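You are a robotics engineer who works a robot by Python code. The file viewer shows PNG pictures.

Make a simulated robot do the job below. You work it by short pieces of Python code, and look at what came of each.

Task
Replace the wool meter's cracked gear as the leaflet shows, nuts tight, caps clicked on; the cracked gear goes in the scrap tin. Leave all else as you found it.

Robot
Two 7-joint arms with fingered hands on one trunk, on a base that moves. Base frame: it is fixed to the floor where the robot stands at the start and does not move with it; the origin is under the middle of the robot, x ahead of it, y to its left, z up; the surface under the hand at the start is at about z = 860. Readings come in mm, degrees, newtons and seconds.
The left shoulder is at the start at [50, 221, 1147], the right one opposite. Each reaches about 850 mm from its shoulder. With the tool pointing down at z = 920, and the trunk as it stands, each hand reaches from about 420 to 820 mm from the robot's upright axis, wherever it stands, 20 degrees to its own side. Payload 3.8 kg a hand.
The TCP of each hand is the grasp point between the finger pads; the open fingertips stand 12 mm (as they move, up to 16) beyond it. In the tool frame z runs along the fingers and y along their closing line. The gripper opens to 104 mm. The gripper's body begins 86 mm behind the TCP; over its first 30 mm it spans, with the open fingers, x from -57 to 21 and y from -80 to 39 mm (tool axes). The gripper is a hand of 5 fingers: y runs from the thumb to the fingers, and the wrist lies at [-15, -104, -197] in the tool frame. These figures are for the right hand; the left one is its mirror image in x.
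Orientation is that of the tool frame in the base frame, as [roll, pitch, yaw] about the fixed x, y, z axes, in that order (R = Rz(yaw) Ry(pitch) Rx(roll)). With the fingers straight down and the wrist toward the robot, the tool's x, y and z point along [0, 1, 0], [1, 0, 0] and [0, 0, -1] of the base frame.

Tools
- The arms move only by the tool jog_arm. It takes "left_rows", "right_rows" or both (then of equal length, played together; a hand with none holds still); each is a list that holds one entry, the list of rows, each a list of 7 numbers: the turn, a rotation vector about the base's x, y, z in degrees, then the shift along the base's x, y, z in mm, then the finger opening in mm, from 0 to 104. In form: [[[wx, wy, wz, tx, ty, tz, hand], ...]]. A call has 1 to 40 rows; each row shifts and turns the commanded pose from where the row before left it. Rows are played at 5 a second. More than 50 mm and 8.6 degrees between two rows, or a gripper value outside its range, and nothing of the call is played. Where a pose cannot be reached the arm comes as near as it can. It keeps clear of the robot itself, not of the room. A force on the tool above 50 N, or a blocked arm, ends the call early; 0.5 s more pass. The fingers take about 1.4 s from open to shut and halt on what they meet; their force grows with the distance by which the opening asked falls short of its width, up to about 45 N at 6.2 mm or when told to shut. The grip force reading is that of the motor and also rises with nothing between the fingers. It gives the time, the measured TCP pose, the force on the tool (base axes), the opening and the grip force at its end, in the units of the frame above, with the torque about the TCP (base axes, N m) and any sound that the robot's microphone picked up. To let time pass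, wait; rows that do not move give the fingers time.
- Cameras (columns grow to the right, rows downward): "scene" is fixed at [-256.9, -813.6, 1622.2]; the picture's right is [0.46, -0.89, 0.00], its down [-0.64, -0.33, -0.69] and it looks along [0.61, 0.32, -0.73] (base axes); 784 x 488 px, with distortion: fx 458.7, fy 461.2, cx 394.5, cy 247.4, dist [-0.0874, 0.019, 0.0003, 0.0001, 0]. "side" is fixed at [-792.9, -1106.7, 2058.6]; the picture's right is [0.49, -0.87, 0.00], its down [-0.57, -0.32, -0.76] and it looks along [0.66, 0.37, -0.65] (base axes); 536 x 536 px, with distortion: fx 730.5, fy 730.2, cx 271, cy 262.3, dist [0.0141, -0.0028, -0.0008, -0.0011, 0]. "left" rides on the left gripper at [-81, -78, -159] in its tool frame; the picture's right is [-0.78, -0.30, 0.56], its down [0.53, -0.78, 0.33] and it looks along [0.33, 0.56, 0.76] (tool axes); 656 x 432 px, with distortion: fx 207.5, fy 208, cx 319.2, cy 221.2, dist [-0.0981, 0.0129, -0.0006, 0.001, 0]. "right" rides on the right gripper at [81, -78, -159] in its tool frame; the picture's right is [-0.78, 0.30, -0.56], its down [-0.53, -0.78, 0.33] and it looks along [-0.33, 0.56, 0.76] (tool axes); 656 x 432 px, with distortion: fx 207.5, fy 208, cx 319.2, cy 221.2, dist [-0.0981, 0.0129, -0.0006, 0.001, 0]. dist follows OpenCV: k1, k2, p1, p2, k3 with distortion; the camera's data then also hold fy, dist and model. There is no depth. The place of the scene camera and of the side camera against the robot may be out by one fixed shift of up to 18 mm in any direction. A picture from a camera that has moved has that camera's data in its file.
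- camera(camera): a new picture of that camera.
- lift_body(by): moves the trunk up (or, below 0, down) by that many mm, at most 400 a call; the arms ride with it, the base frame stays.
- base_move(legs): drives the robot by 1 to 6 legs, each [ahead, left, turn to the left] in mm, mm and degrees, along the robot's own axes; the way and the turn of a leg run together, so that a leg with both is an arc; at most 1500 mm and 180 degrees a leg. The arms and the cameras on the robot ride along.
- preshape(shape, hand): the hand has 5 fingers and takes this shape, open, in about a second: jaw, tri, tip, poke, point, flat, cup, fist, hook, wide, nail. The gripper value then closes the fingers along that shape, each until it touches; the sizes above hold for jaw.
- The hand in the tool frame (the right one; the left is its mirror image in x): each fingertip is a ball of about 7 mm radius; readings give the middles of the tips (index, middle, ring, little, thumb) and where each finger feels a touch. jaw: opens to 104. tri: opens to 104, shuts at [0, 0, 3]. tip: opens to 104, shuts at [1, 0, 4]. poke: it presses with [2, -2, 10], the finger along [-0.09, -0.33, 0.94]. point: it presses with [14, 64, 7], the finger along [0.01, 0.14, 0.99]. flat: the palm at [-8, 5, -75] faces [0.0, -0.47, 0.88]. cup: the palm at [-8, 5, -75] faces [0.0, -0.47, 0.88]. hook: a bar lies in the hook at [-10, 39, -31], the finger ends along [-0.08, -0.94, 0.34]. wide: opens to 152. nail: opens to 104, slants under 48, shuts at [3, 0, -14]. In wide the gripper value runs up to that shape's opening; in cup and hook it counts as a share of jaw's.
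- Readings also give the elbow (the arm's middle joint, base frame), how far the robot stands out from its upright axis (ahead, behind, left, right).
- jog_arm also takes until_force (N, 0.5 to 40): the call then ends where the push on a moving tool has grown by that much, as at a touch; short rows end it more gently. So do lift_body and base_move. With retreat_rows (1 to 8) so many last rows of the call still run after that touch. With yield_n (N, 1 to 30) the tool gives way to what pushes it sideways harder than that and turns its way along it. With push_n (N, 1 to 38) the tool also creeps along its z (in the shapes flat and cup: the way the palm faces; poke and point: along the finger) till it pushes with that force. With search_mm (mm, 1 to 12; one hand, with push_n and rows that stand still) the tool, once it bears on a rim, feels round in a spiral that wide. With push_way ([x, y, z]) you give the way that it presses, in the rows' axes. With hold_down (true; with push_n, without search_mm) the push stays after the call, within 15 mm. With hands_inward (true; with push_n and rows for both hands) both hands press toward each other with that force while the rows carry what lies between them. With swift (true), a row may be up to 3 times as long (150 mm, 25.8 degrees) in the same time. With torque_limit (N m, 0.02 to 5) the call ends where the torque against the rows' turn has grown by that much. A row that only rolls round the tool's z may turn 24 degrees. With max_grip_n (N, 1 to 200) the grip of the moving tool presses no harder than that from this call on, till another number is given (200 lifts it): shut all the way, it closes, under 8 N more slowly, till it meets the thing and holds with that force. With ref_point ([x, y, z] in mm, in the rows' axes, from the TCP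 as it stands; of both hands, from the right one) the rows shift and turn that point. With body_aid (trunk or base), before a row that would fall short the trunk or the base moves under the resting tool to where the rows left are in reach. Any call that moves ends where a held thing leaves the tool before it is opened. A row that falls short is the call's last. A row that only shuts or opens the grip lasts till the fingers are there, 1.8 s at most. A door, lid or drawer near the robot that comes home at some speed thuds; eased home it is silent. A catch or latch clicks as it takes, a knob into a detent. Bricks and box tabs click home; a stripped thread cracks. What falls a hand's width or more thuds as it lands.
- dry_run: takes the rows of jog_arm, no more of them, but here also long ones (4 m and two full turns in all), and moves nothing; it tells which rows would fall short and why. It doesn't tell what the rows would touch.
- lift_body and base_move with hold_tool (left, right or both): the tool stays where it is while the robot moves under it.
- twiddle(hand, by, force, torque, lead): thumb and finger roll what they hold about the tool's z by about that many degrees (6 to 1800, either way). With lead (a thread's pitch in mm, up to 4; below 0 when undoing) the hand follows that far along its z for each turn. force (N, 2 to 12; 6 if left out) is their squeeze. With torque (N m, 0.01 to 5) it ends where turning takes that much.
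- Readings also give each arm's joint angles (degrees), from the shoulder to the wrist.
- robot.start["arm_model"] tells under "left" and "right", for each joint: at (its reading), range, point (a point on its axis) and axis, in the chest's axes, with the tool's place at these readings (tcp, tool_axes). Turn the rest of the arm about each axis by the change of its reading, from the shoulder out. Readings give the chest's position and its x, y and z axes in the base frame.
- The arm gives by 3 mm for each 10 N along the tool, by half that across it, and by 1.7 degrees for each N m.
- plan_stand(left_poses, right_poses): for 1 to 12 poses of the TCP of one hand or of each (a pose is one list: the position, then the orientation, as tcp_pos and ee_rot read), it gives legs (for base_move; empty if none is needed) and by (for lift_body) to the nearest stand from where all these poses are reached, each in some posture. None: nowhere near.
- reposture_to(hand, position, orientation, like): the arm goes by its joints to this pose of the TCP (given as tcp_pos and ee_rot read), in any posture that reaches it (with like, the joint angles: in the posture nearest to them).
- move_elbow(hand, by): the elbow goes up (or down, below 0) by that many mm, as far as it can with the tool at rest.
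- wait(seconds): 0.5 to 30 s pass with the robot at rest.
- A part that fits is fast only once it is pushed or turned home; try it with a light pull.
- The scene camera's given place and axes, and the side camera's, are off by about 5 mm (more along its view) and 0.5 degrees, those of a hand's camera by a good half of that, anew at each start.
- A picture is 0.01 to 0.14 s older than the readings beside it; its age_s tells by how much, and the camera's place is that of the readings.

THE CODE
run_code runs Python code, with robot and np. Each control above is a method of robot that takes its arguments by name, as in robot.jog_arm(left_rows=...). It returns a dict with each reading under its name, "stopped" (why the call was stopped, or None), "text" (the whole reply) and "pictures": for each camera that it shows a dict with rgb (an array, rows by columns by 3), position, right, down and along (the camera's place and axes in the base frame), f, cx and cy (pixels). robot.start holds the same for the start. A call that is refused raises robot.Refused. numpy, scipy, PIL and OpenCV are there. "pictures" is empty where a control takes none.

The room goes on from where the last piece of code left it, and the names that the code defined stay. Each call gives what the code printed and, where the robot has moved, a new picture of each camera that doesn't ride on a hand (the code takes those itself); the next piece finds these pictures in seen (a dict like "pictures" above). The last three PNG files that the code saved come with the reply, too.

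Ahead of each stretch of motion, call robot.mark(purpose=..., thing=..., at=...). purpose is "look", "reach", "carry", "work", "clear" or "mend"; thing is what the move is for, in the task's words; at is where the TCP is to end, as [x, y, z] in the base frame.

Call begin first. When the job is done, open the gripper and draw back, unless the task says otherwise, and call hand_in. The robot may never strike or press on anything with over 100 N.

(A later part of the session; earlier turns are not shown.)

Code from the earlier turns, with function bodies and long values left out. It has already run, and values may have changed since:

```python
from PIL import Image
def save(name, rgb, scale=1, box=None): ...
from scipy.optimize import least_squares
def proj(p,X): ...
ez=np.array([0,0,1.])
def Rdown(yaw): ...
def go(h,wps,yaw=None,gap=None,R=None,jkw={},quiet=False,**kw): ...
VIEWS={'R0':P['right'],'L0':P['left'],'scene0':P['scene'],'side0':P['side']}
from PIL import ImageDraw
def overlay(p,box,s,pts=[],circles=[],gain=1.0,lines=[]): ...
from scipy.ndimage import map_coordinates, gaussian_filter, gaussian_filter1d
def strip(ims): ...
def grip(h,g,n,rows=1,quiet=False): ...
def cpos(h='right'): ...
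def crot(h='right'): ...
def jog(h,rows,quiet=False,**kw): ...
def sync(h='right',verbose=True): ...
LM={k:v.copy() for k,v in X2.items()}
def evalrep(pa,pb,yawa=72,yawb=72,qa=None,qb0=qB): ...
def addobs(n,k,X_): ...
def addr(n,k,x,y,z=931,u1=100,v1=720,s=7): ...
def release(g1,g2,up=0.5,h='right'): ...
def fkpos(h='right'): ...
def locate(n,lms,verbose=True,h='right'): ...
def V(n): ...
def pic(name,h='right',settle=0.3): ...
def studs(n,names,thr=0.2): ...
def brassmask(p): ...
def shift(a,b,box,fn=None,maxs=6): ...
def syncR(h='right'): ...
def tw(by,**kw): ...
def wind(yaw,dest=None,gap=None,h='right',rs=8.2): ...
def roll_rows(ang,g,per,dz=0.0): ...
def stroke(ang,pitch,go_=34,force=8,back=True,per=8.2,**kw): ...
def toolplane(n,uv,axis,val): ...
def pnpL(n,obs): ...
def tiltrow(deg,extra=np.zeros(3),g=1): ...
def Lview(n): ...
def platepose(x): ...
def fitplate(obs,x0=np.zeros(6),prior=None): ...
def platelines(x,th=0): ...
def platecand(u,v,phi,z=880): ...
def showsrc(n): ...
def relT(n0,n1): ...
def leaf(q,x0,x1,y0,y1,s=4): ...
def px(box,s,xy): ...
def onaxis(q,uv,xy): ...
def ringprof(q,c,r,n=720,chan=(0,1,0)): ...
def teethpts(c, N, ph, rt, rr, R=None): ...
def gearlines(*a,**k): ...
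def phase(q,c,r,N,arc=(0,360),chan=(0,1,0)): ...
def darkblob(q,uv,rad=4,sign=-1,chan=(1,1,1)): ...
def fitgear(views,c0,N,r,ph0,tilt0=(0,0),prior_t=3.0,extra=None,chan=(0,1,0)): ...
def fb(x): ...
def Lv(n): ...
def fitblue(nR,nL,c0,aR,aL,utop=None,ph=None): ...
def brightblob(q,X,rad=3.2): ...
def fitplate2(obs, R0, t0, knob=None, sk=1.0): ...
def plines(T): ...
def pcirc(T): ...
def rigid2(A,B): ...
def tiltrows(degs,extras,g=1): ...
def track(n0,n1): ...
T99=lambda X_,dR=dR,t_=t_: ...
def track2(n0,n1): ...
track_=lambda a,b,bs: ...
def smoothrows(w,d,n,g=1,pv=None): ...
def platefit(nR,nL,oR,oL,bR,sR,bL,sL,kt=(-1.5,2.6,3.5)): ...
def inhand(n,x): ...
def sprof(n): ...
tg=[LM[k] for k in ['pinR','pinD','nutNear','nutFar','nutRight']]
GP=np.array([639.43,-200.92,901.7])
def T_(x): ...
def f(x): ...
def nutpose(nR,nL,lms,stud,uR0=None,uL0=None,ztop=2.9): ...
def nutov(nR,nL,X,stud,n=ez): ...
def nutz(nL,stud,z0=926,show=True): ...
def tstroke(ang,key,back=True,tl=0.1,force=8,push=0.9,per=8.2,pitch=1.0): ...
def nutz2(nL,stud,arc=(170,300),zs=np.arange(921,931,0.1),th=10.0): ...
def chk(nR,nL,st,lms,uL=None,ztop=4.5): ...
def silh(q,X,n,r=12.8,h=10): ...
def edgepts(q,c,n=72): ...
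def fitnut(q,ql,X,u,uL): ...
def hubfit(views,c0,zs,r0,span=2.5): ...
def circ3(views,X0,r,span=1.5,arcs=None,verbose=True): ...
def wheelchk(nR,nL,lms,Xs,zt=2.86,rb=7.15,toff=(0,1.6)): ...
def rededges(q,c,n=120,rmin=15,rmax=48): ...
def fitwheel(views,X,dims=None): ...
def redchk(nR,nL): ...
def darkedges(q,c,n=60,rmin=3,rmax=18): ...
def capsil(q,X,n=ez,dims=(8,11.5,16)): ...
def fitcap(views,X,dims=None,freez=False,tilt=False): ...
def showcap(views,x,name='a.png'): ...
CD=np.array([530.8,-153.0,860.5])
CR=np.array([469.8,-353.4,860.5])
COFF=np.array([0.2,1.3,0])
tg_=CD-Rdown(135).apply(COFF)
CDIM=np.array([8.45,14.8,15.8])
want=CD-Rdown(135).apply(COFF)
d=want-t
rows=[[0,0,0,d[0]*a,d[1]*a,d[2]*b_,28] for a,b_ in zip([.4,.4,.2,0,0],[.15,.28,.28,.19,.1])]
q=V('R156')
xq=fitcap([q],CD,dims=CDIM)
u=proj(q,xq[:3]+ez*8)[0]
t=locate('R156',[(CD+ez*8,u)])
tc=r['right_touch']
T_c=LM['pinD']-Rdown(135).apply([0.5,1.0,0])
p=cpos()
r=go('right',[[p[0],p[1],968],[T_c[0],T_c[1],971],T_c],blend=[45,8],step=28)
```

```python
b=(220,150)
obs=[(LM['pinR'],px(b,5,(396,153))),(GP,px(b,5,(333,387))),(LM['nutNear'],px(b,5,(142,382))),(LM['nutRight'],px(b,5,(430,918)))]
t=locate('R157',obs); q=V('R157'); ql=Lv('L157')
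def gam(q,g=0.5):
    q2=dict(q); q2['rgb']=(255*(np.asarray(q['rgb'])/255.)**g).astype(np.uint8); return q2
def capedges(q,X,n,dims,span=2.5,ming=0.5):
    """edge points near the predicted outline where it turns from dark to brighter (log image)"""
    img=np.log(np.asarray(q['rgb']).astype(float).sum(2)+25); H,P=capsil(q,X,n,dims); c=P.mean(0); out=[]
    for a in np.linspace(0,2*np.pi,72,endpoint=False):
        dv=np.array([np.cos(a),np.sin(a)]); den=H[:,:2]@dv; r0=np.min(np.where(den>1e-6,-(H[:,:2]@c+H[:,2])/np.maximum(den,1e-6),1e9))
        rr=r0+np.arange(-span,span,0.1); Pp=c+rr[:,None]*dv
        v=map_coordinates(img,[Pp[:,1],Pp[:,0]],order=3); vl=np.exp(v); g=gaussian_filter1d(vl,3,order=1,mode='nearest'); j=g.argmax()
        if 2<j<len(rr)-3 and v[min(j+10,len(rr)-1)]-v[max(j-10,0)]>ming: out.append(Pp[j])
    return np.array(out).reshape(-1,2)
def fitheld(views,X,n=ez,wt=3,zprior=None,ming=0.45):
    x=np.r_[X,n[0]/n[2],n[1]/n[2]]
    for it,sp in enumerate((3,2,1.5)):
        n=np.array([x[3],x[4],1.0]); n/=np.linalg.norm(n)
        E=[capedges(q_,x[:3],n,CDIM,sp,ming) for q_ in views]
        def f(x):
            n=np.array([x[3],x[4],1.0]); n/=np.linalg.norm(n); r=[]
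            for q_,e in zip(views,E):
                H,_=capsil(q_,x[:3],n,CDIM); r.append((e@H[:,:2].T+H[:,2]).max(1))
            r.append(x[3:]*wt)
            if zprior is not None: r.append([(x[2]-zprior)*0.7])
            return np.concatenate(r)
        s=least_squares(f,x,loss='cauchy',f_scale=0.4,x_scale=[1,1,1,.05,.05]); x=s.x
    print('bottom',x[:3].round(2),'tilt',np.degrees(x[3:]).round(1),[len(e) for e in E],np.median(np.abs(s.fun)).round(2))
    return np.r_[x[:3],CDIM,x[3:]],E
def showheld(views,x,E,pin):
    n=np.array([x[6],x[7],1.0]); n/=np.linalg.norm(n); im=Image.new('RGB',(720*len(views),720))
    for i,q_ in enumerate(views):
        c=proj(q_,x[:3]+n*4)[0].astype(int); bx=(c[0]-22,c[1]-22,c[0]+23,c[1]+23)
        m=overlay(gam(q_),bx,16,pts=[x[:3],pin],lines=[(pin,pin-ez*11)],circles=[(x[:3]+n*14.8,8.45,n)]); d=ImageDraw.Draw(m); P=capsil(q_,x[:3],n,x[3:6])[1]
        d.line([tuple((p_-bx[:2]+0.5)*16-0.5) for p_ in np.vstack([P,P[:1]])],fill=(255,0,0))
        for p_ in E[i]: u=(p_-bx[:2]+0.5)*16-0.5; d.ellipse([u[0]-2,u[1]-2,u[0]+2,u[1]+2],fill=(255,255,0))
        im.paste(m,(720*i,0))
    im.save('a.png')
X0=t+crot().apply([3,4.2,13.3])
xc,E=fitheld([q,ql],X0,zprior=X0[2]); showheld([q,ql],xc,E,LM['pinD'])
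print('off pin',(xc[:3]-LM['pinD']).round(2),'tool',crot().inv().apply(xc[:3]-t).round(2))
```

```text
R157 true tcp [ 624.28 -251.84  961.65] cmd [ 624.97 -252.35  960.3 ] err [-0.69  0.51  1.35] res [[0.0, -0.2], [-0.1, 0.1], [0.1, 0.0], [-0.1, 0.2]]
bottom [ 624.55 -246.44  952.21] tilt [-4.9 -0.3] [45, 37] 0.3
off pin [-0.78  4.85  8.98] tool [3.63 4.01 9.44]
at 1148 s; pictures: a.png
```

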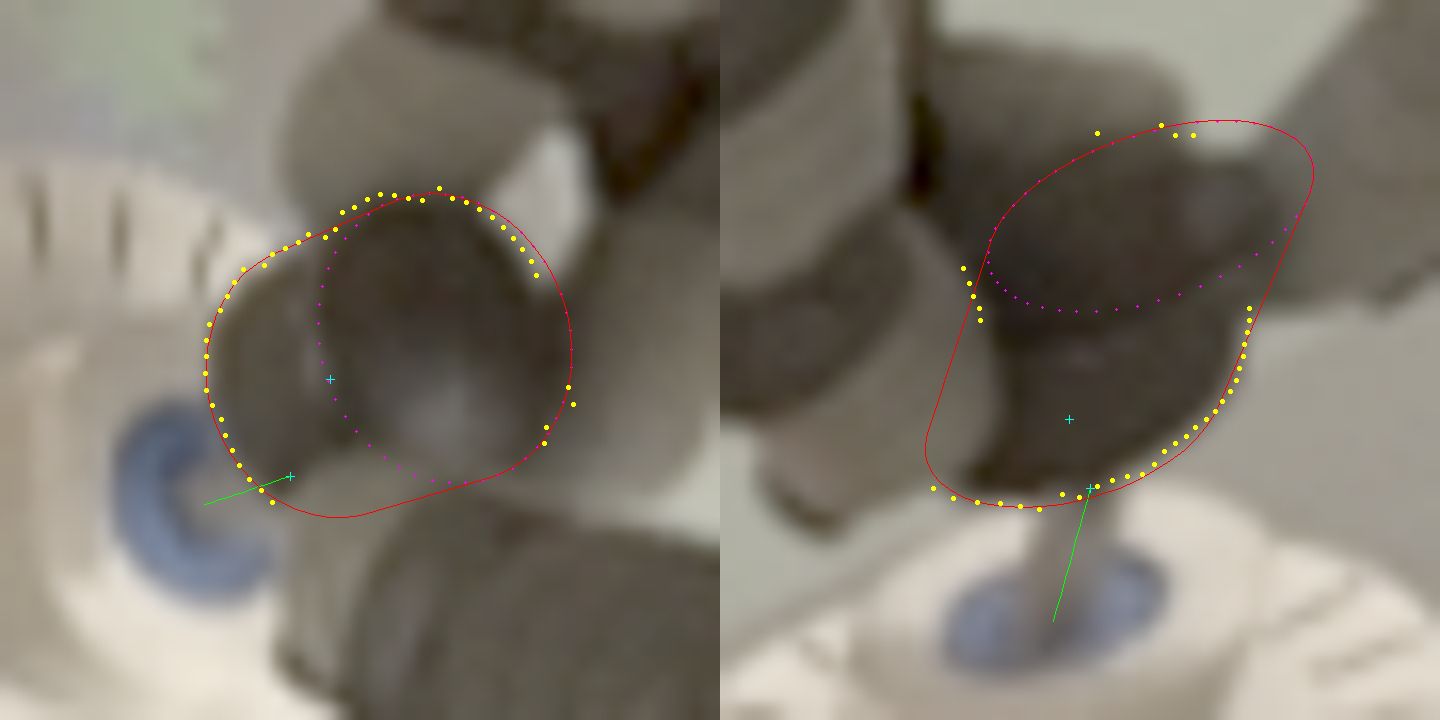

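```python
def capedges(q,X,n,dims,span=2.5,ming=0.5):
    lin=((np.asarray(q['rgb']).astype(float)/255)**2.2).mean(2); H,P=capsil(q,X,n,dims); c=P.mean(0); out=[]
    for a in np.linspace(0,2*np.pi,72,endpoint=False):
        dv=np.array([np.cos(a),np.sin(a)]); den=H[:,:2]@dv; r0=np.min(np.where(den>1e-6,-(H[:,:2]@c+H[:,2])/np.maximum(den,1e-6),1e9))
        rr=r0+np.arange(-span,span,0.1); Pp=c+rr[:,None]*dv
        vl=np.maximum(map_coordinates(lin,[Pp[:,1],Pp[:,0]],order=3),1e-4); v=np.log(vl+0.004); g=gaussian_filter1d(vl,3,order=1,mode='nearest'); j=g.argmax()
        if 2<j<len(rr)-3 and v[min(j+12,len(rr)-1)]-v[max(j-12,0)]>ming: out.append(Pp[j])
    return np.array(out).reshape(-1,2)
vs=[V('R155'),V('R156'),Lv('L155'),Lv('L156'),V('R148'),V('R118'),V('R130'),Lv('L143')]
Es=[capedges(q_,CD,ez,CDIM,2.2,0.7) for q_ in vs]
def f(x):
    r=[]
    for i,(q_,e) in enumerate(zip(vs,Es)):
        H,_=capsil(q_,CD,ez,x[:3]); r.append(((e-x[3+2*i:5+2*i])@H[:,:2].T+H[:,2]).max(1))
    r.append(x[3:]*0.5); r.append([(x[2]-x[1]-2)*0.2]); return np.concatenate(r)
s=least_squares(f,np.r_[8.4,13.5,16,np.zeros(16)],loss='cauchy',f_scale=0.3); print(s.x.round(2),[len(e) for e in Es])
CDIM=s.x[:3].copy()
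for zp,wt in ((None,3),(X0[2],3),(None,30)):
    xc,E=fitheld([q,ql],t+crot().apply([3.6,4.2,11]),zprior=zp,wt=wt,ming=0.8)
    print('off pin',(xc[:3]-LM['pinD']).round(2),'tool',crot().inv().apply(xc[:3]-t).round(2))
    if wt==3 and zp is None: showheld([q,ql],xc,E,LM['pinD'])
```

```text
[ 9.04 13.29 15.39  0.4  -0.36  0.36 -0.37  0.47 -0.96  0.66 -0.84  0.24  0.09  0.5  -0.37  0.25 -0.93  0.38 -0.52] [68, 49, 71, 54, 62, 70, 63, 72]
bottom [ 625.09 -246.84  952.07] tilt [-6.1  3.8] [38, 35] 0.24
off pin [-0.24  4.45  8.84] tool [2.97 4.1  9.58]
bottom [ 625.11 -246.85  952.09] tilt [-6.5  4.2] [39, 35] 0.26
off pin [-0.22  4.44  8.87] tool [2.94 4.11 9.56]
bottom [ 624.79 -246.83  951.78] tilt [-0.2  3.2] [38, 35] 0.24
off pin [-0.53  4.46  8.56] tool [3.18 3.9  9.87]
at 1148 s; pictures: a.png
```

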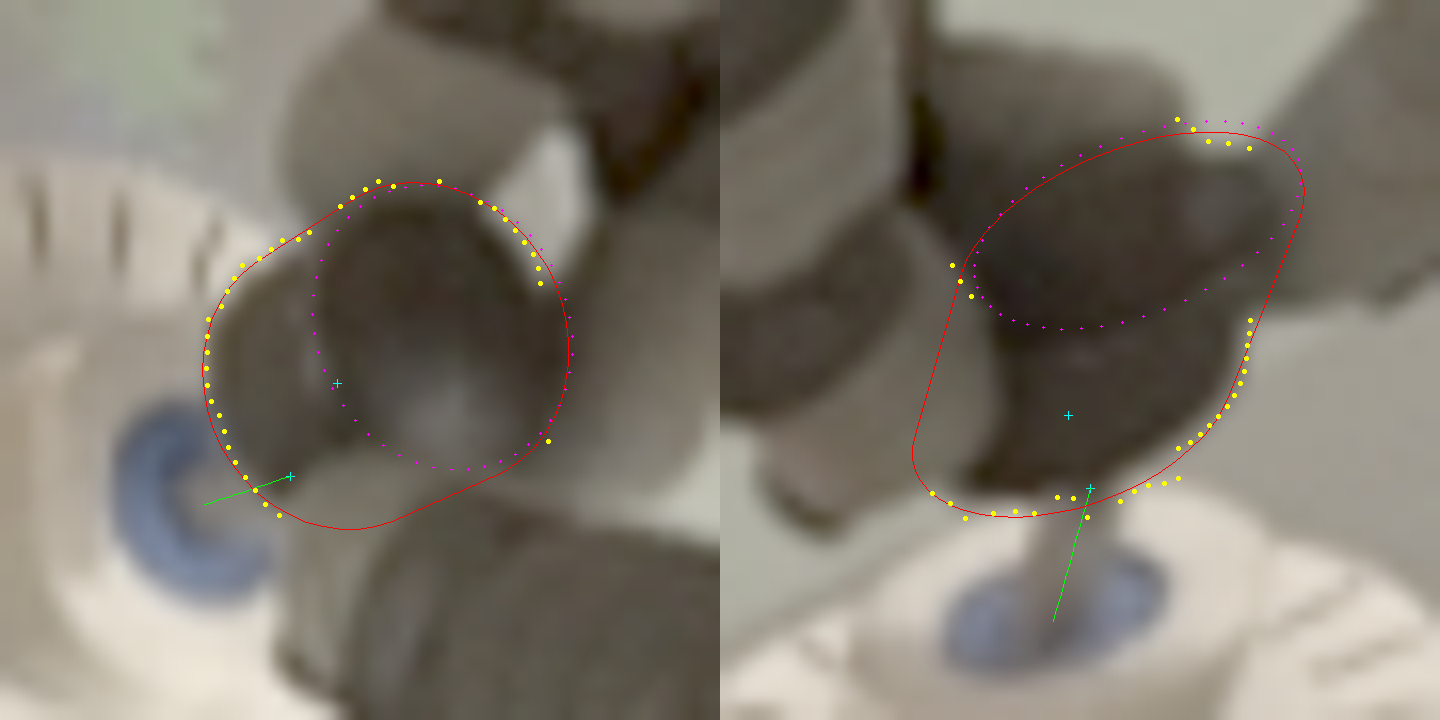

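```python
rows=[[0,0,0,0.15,-1.6,-0.6,0],[0,0,0,0.15,-2.0,-1.4,0],[0,0,0,0,-0.9,-1.5,0],[0,0,0,0,0,-1.0,0]]
r=jog('right',rows,until_force=3)
if r['stopped']: sync()
pic('R158'); pic('L158','left',0)
def capchk(nR,nL,pin,lms,tool=(3.2,4.0,10),wt=10):
    q=V(nR); obs=[(X_,darkblob(q,proj(q,X_)[0]+off,2.3,1)) for X_,off in lms]
    t=locate(nR,obs); q=V(nR); ql=Lv(nL)
    xc,E=fitheld([q,ql],t+crot().apply(tool),wt=wt,ming=0.8); showheld([q,ql],xc,E,pin)
    print('off pin',(xc[:3]-pin).round(2),'tool',crot().inv().apply(xc[:3]-t).round(2)); return xc,t
o=np.array([0,-1.5])
xc,t=capchk('R158','L158',LM['pinD'],[(LM['pinR'],o),(LM['nutNear'],o),(LM['nutRight'],o)])
overlay(V('R158'),(220,150,400,350),5,pts=tg+[GP]).save('b.png')
```

```text
t 1148.9 stop: None | pos [626.0, -256.8, 956.9] cmd [625.3, -256.8, 955.8] rot [-179.9, 0.1, 134.6] F [-0.4, 0.5, -0.3] T [0.03, 0.01, 0.0] gap 6.6 gf 11.1
    tips [[10.2, 14.7, 4.1], [-9.6, 6.6, 3.3], [0.8, -9.0, 2.9]] {'right_touch': [[7.5, 11.5, 2.7], [-5.0, 5.7, 2.8], None, None, [1.9, -5.4, 2.1]]}
R158 true tcp [ 624.77 -257.27  956.73] cmd [ 625.27 -256.85  955.8 ] err [-0.5  -0.42  0.93] res [[-0.5, -1.0], [0.3, 0.2], [-0.0, 0.5]]
bottom [ 624.71 -252.62  946.92] tilt [4.1 1.7] [42, 38] 0.3
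off pin [-0.61 -1.33  3.7 ] tool [3.33 3.25 9.81]
at 1149 s; pictures: scene, side, a.png, b.png
```

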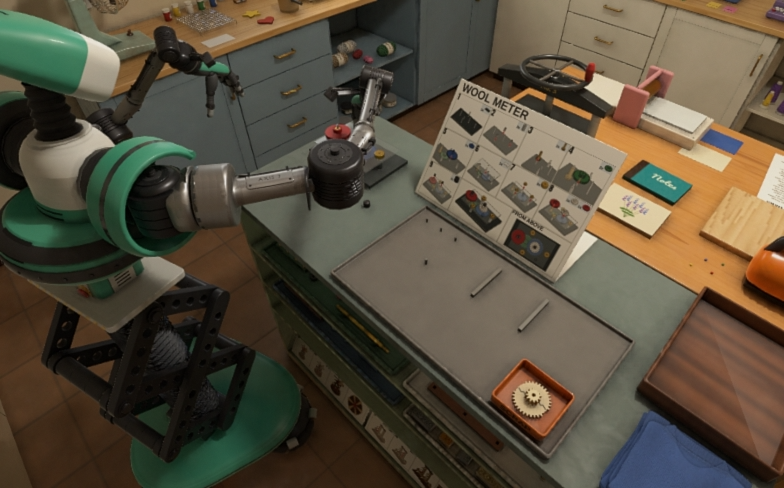

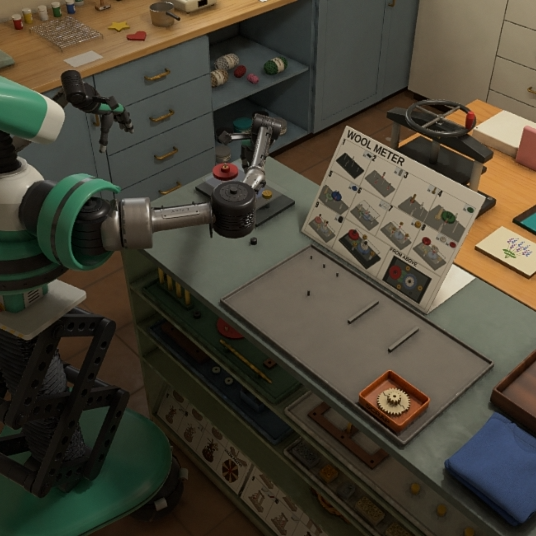

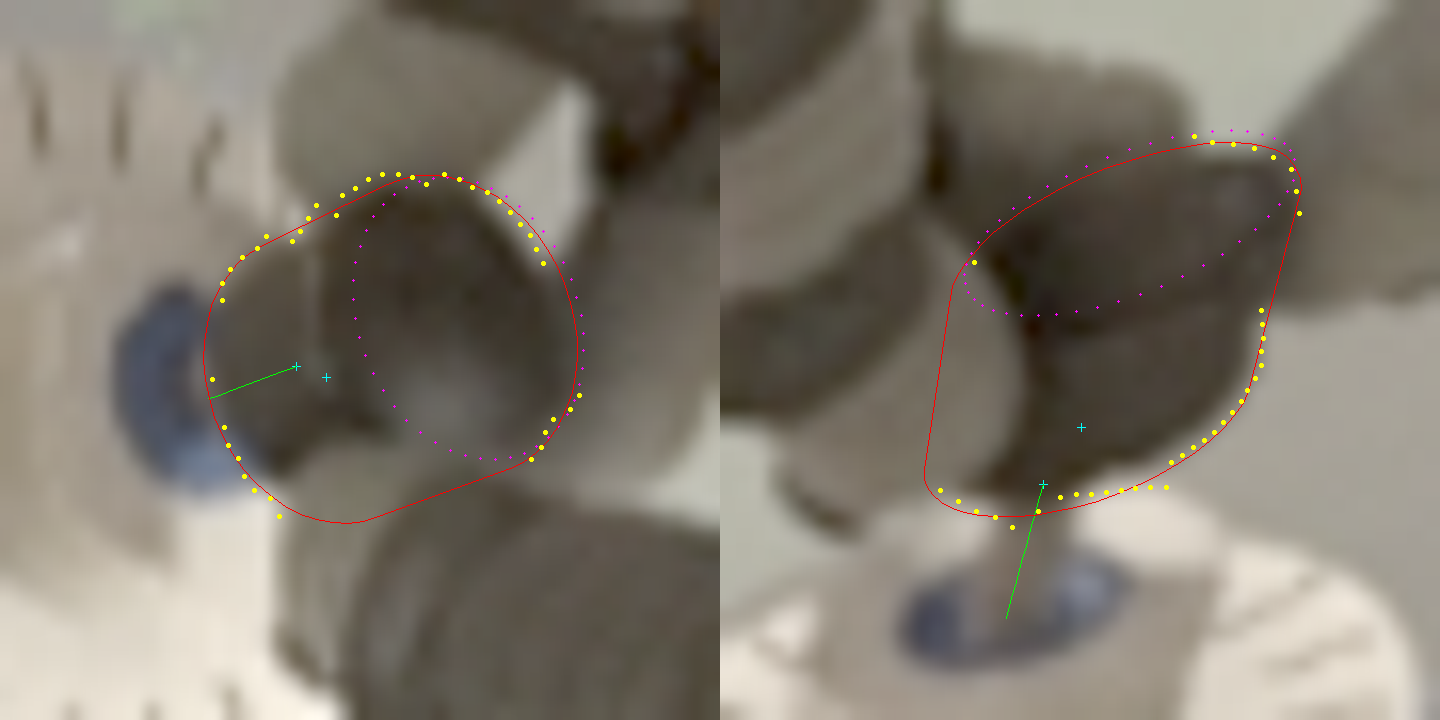

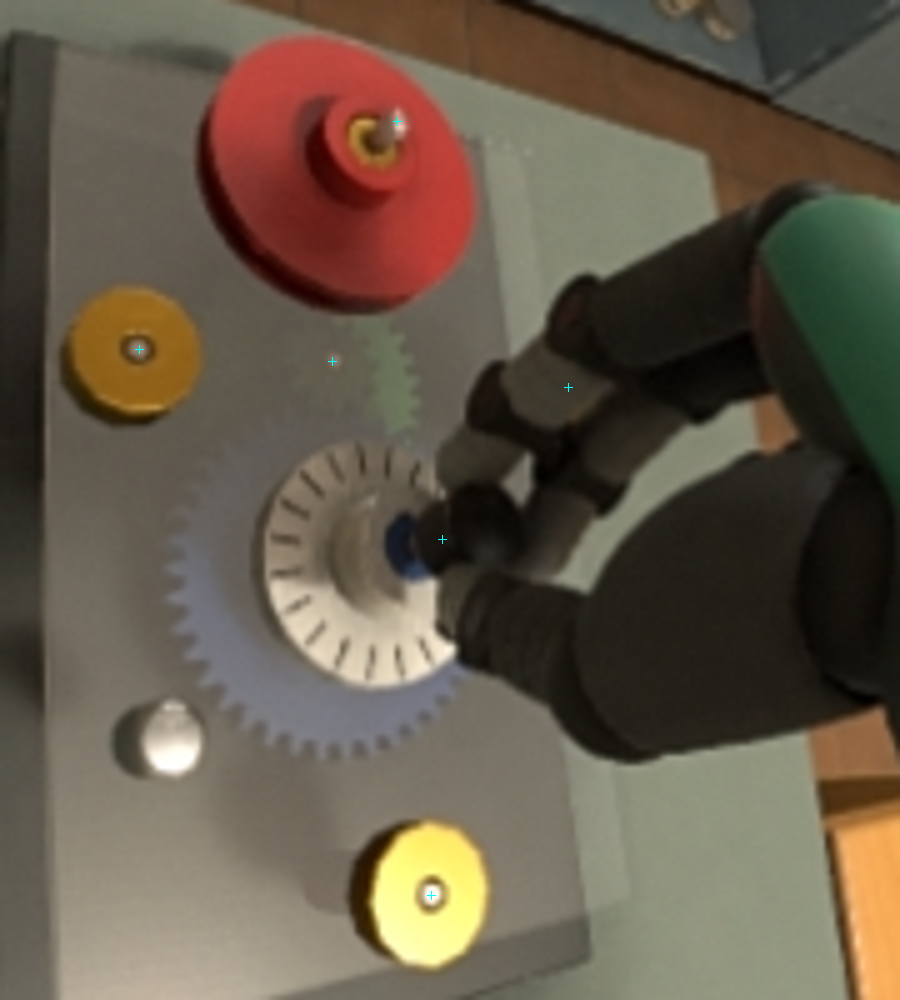

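```python
rows=[[0,0,0,0.6,1.15,-0.6,0]]+[[0,0,0,0,0,-1.3,0]]*10
r=jog('right',rows,until_force=3.5)
print(r.get('heard'))
sync()
pic('R159'); pic('L159','left',0)
xc,t=capchk('R159','L159',LM['pinD'],[(LM['pinR'],o),(LM['nutNear'],o),(LM['nutRight'],o)])
```

```text
t 1151.6 stop: None | pos [626.0, -255.4, 945.2] cmd [625.9, -255.7, 942.2] rot [-179.9, 0.1, 134.7] F [0.2, -1.2, 1.6] T [0.03, 0.0, -0.01] gap 7.0 gf 16.1
    tips [[10.2, 14.7, 4.1], [-9.6, 6.6, 3.3], [1.8, -9.3, 2.2]] {'right_touch': [[8.6, 11.5, 2.6], [-4.1, 4.9, 2.7], None, None, [1.5, -5.3, 2.3]]}
None
sync [0.21 0.03 0.73] -> [ 626.08 -255.67  942.93]
R159 true tcp [ 625.56 -255.95  944.31] cmd [ 626.08 -255.67  942.93] err [-0.52 -0.28  1.38] res [[-0.1, 0.8], [0.1, -0.2], [-0.1, 0.2]]
bottom [ 625.89 -251.72  934.37] tilt [-0.5  6.5] [33, 25] 0.22
off pin [ 0.56 -0.43 -8.85] tool [2.75 3.22 9.94]
at 1152 s; pictures: scene, side, a.png
```

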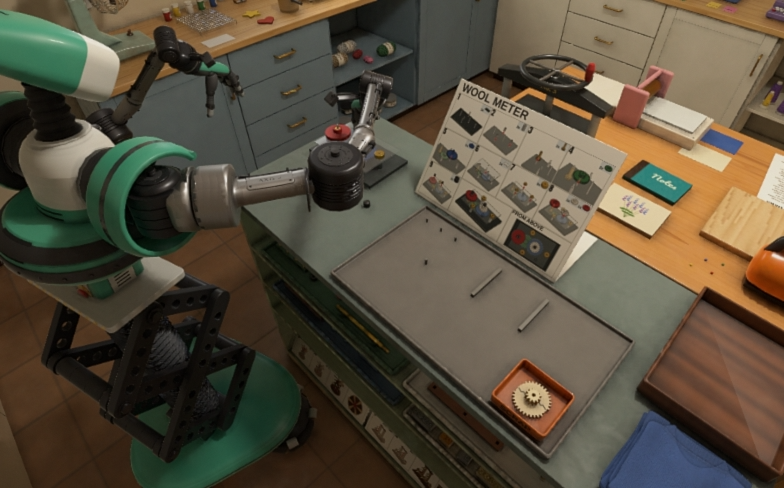

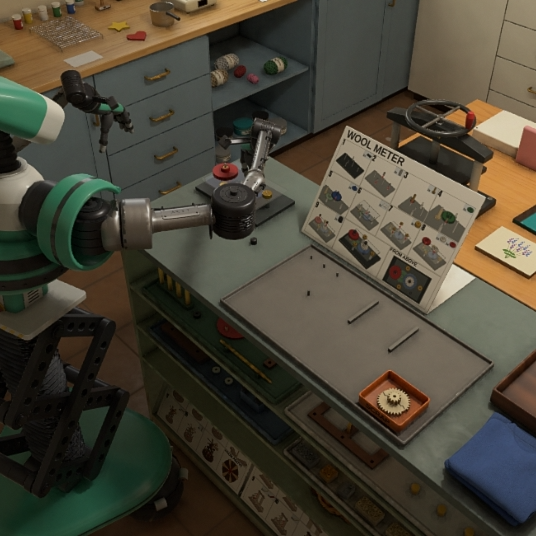

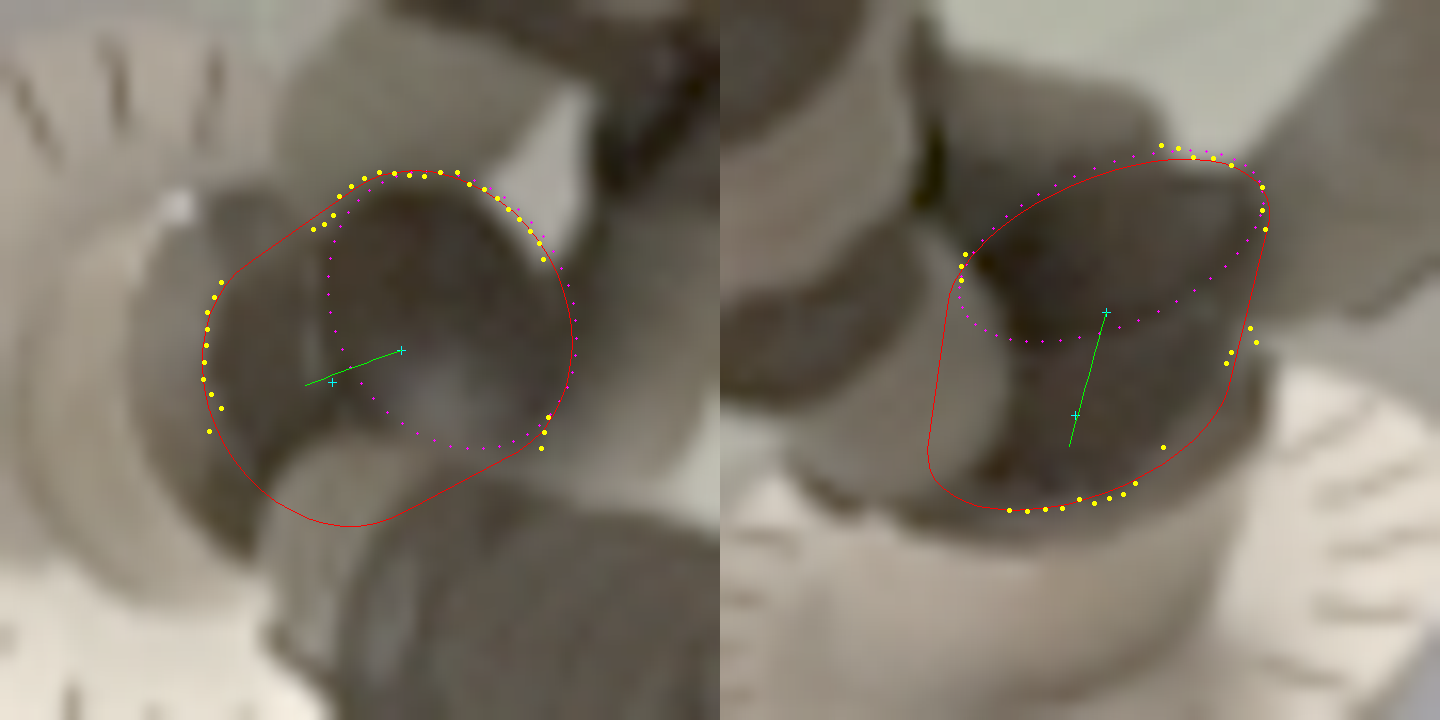

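```python
robot.mark(purpose='work',thing='cap',at=[626.0,-255.7,941.0])
r=jog('right',[[0,0,0,0,0,-0.8,0]]*8,until_force=12)
print('heard',r.get('heard'))
sync()
pic('R160'); pic('L160','left',0)
xc,t=capchk('R160','L160',LM['pinD'],[(LM['pinR'],o),(LM['nutNear'],o),(LM['nutRight'],o)])
```

```text
t 1153.4 stop: None | pos [626.3, -256.0, 943.1] cmd [626.1, -255.7, 936.5] rot [179.7, 0.1, 134.7] F [-1.3, -2.0, 8.2] T [0.06, -0.04, 0.0] gap 6.3 gf 16.6
    tips [[9.0, 14.4, 5.1], [-9.0, 6.6, 3.2], [-0.3, -9.0, 2.2]] {'right_touch': [[8.2, 10.9, 4.0], [-4.3, 4.6, 3.5], None, None, [2.3, -5.0, 2.4]], 'heard': 'snap'}
heard snap
sync [-0.35 -0.    0.21] -> [ 625.73 -255.67  936.74]
R160 true tcp [ 625.6  -256.23  941.4 ] cmd [ 625.73 -255.67  936.74] err [-0.13 -0.56  4.66] res [[-0.1, 0.5], [0.0, -0.3], [-0.0, 0.2]]
bottom [ 626.95 -251.3   933.11] tilt [-8.9  2.2] [30, 15] 0.23
off pin [  1.63  -0.01 -10.12] tool [2.53 4.44 8.29]
at 1153 s; pictures: scene, side, a.png
```

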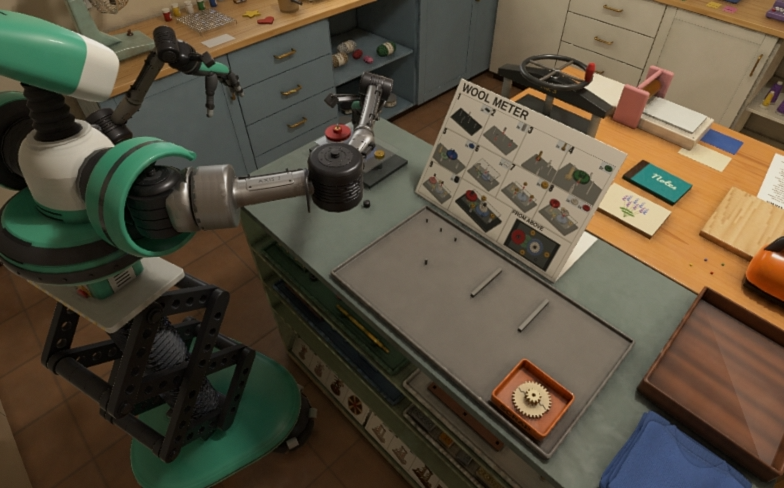

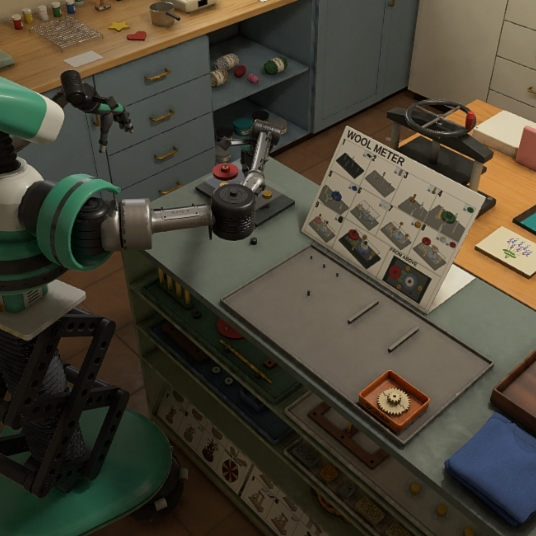

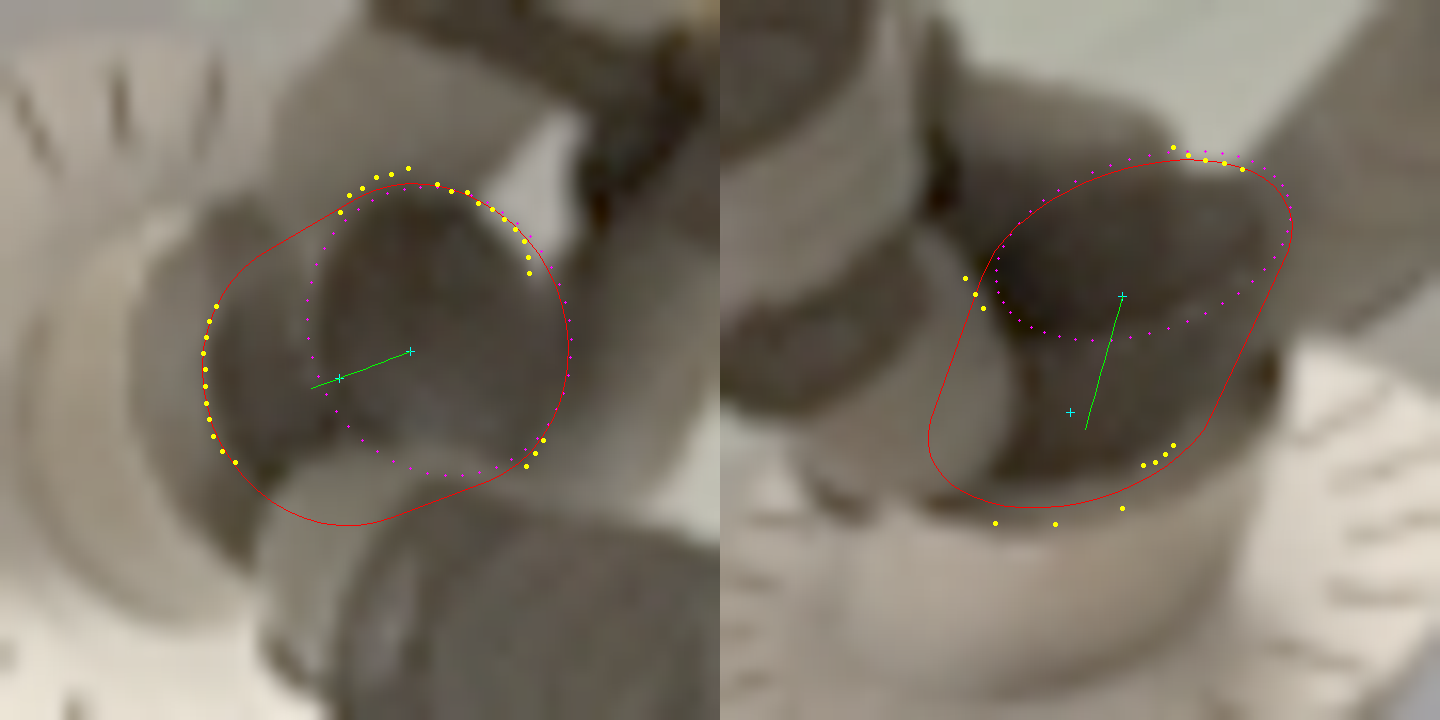

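```python
def lightpull(first,target=-1.3,maxn=4):
    r=jog('right',[[0,0,0,0,0,first/3,0]]*3+[[0,0,0,0,0,0,0]]*3,quiet=True)
    print(r['right_mean force'],r['right_tcp_pos'],r.get('heard'))
    for i in range(maxn):
        if r['right_mean force'][2]<target or r.get('heard'): break
        r=jog('right',[[0,0,0,0,0,0.9,0]]+[[0,0,0,0,0,0,0]]*3,quiet=True)
        print(r['right_mean force'],r['right_tcp_pos'],r.get('heard'))
    return r
r=lightpull(6.0)
pic('L161','left',0)
ims=[overlay(gam(Lv(n),0.6),(520,20,570,70),13) for n in ('L160','L161')]
im=Image.new('RGB',(1300,650)); im.paste(ims[0],(0,0)); im.paste(ims[1],(650,0)); im.save('a.png')
```

```text
[1.08, -1.62, 1.25] [624.1, -256.6, 943.5] None
[-0.25, -1.53, -0.65] [626.8, -255.5, 942.9] None
[0.69, -2.56, -1.46] [626.6, -255.3, 942.7] None
at 1157 s; pictures: scene, side, a.png
```

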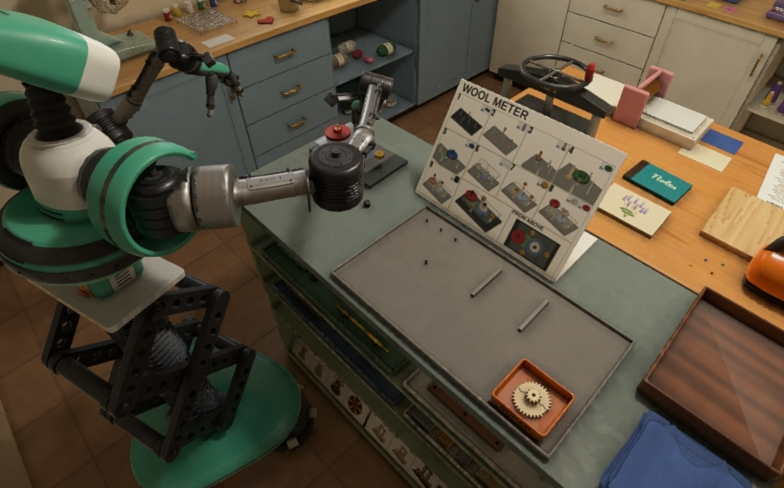

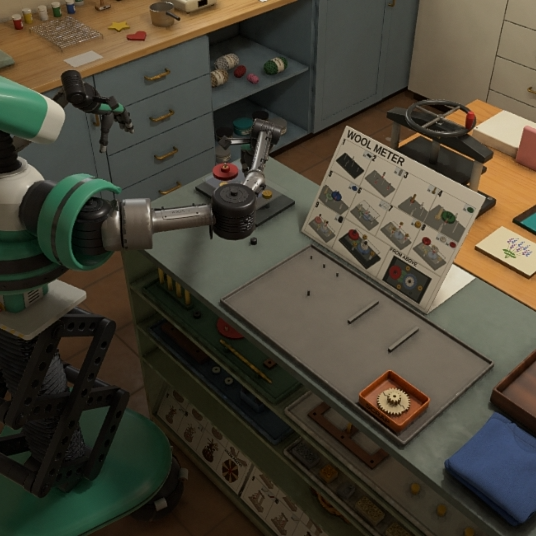

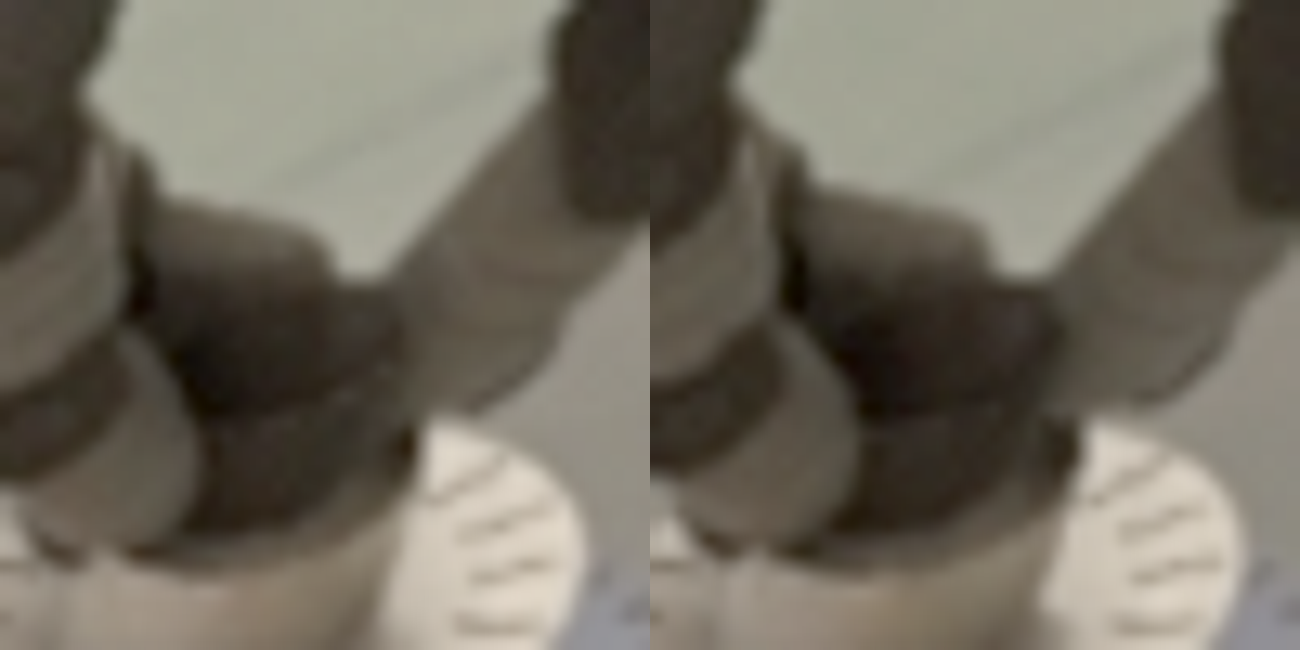

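```python
robot.mark(purpose='clear',thing='cap',at=[626.0,-255.5,972.0])
r=jog('right',[[0,0,0,0.3,0.5,-0.5,20],[0,0,0,0,0,0.5,30]],quiet=True); print(r.get('heard'))
COFF=np.array([0.0,1.5,0])
tg_=CR-Rdown(125).apply(COFF); tg_[2]=874.3
robot.mark(purpose='reach',thing='cap',at=[float(v) for v in tg_])
p=cpos()
r=go('right',[[p[0],p[1],980],[tg_[0],tg_[1],950],tg_+[0,0,17]],yaw=125,gap=28,rot_range=(0.15,0.8),blend=[20,35],step=32)
pic('R162'); pic('L162','left',0)
q=V('R162'); CD0=np.array([8.45,14.8,15.8])
xq=fitcap([q],CR,dims=CD0); u=proj(q,xq[:3]+ez*8)[0]
print(proj(q,LM['nutNear']),proj(q,LM['nutRight']))
overlay(V('R162'),(200,100,420,340),4,circles=[(CR+ez*15.3,8.4)],pts=tg).save('a.png')
ims=[overlay(Lv(n),(490,10,620,120),5) for n in ('L0','L162')]
im=Image.new('RGB',(1300,550)); im.paste(ims[0],(0,0)); im.paste(ims[1],(650,0)); im.save('b.png')
```

```text
None
t 1161.9 stop: None | pos [469.2, -353.6, 891.8] cmd [468.6, -354.3, 891.3] rot [-179.7, -0.3, 124.7] F [0.9, -0.2, 0.3] T [-0.01, -0.01, 0.02] gap 28.2 gf 0.1
    tips [[8.8, 20.8, 3.1], [-8.6, 21.3, 4.5], [0.3, -21.0, 3.4]] {}
bottom [ 470.25 -353.02  860.5 ] dims [ 8.4 14.8 15.8] tilt [-0.  0.] [55] 0.16
[[337.65 100.87]] [[393.8 180.8]]
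at 1162 s; pictures: scene, side, a.png, b.png
```

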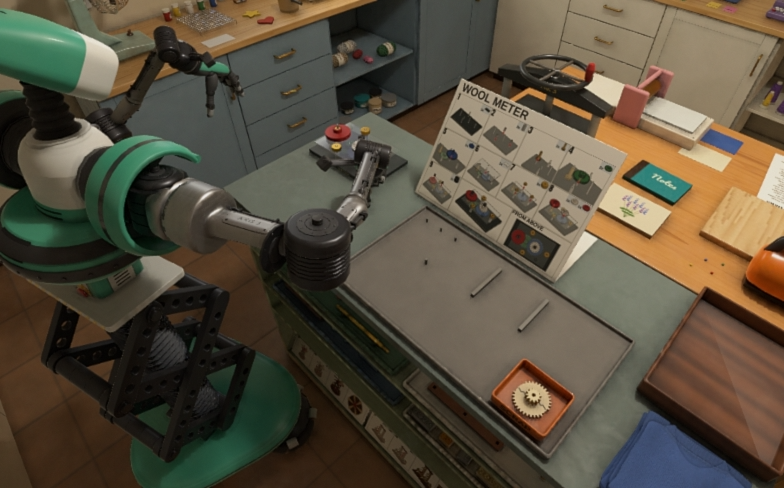

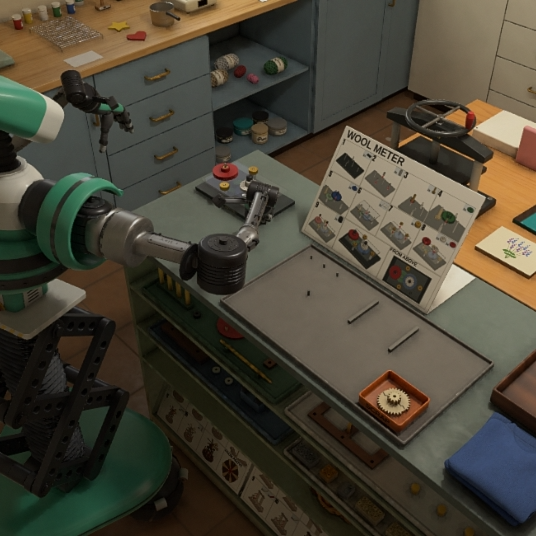

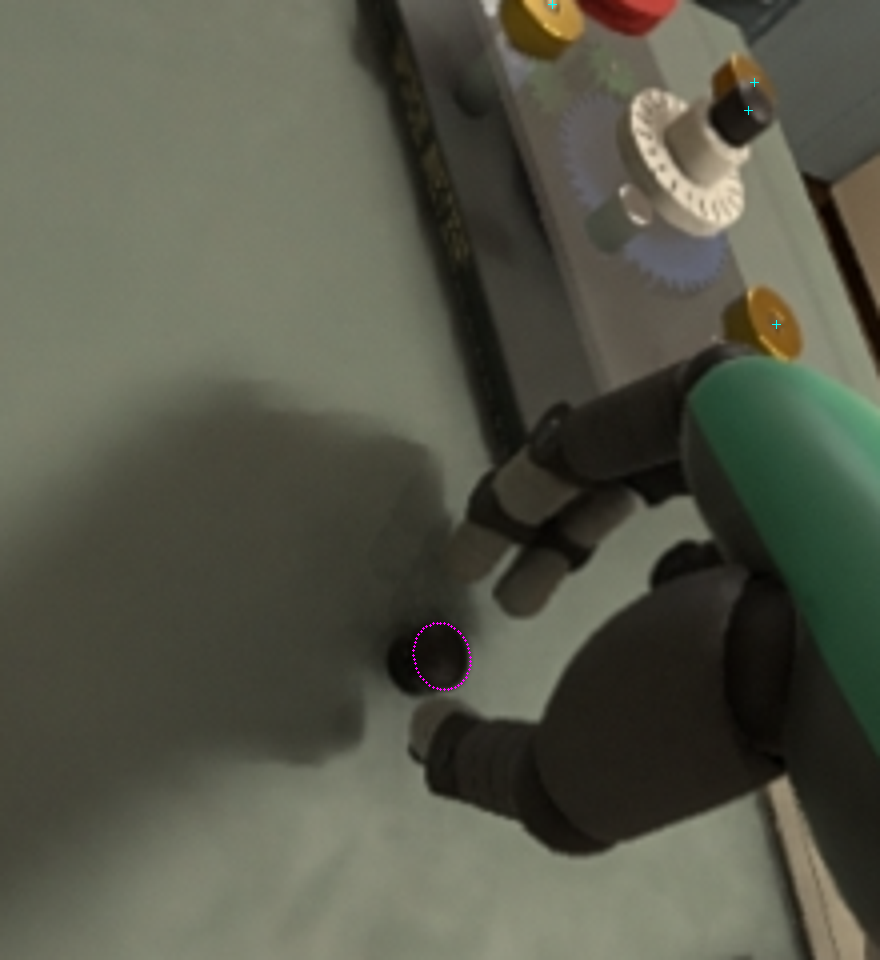

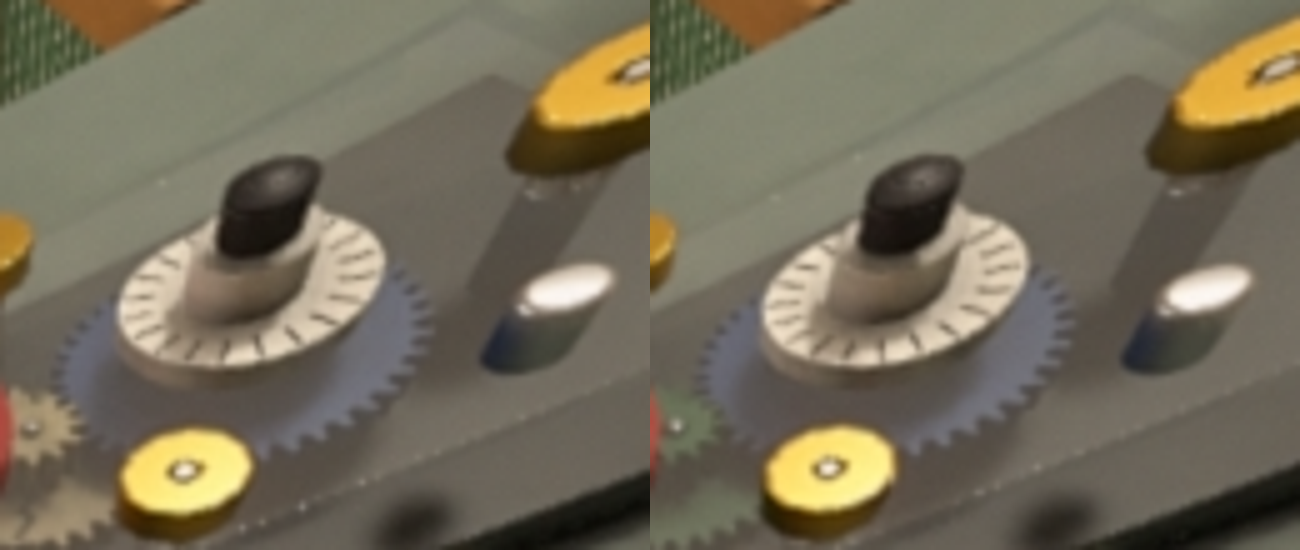

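```python
t=locate('R162',[(CR+ez*8,u)])
want=CR-Rdown(125).apply(COFF); want[2]=874.6
d=want-t; d[2]=want[2]-(t[2]+cpos()[2])/2; print(d)
rows=[[0,0,0,d[0]*a,d[1]*a,d[2]*b_,28] for a,b_ in zip([.4,.4,.2,0,0],[.15,.28,.28,.19,.1])]
r=jog('right',rows,until_force=3)
if r['stopped']: sync()
r=grip('right',0,16,rows=3)
tc=r['right_touch']; assert tc[0] and tc[1] and tc[4]
def circ3pt(P):
    P=np.array(P)[:,:2]; A=2*(P[1:]-P[0]); b_=(P[1:]**2).sum(1)-(P[0]**2).sum(); c=np.linalg.solve(A,b_); return c,np.linalg.norm(P[0]-c)
ft=r['right_fingertips']
c1,r1=circ3pt([tc[0],tc[1],tc[4]]); c2,r2=circ3pt([ft[0],ft[1],ft[4]]); print(c1,r1,c2,r2)
co=(c1+c2)/2
T_c=LM['pinR']-Rdown(125).apply([co[0],co[1],0]); T_c[2]=958.8
robot.mark(purpose='carry',thing='cap',at=[float(T_c[0]),float(T_c[1]),943.0])
p=cpos()
r=go('right',[[p[0],p[1],975],[590,-200,982],[T_c[0],T_c[1],976],T_c],blend=[50,30,12],step=32)
pic('R163'); pic('L163','left',0)
overlay(V('R163'),(200,190,400,420),4,pts=tg+[GP]).save('b.png')
overlay(Lv('L163'),(420,40,510,130),10,pts=tg+[GP],gain=1.3).save('c.png')
```

```text
R162 true tcp [ 468.07 -352.95  890.84] cmd [ 468.57 -354.26  891.3 ] err [-0.5   1.31 -0.46] res [[-0.1, -0.0]]
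[  0.5   -1.31 -16.47]
t 1163.2 stop: None | pos [468.9, -355.2, 874.0] cmd [469.1, -355.6, 874.8] rot [-179.7, -0.3, 124.7] F [0.1, -0.3, 0.1] T [0.01, 0.0, 0.01] gap 28.2 gf 0.1
    tips [[8.8, 20.8, 3.1], [-8.6, 21.3, 4.5], [0.3, -21.0, 3.4]] {}
t 1164.9 stop: None | pos [468.9, -355.1, 874.1] cmd [469.1, -355.6, 874.8] rot [-179.7, -0.3, 124.7] F [0.0, 0.3, 0.5] T [0.0, 0.01, 0.0] gap 7.4 gf 12.3
    tips [[8.9, 10.8, 4.3], [-9.2, 8.7, 4.6], [-0.6, -14.2, 3.0]] {'right_mean force': [-0.09, 0.14, 0.12], 'right_touch': [[6.8, 6.5, 4.2], [-4.9, 6.1, 5.6], None, None, [0.6, -9.2, 3.9]]}
[ 1.18 -0.35] 8.864982768777539 [ 1.04 -0.52] 13.779379129672197
t 1169.0 stop: None | pos [652.9, -157.6, 958.1] cmd [652.5, -158.6, 958.8] rot [-179.8, 0.1, 124.7] F [0.9, 1.0, -0.6] T [-0.03, -0.04, 0.01] gap 7.0 gf 16.2
    tips [[10.7, 8.7, 3.7], [-8.4, 7.7, 2.4], [0.1, -13.1, 2.9]] {'right_touch': [[7.9, 5.6, 3.2], [-4.8, 4.5, 3.9], None, None, [-0.3, -9.0, 3.0]]}
at 1169 s; pictures: scene, side, b.png, c.png
```

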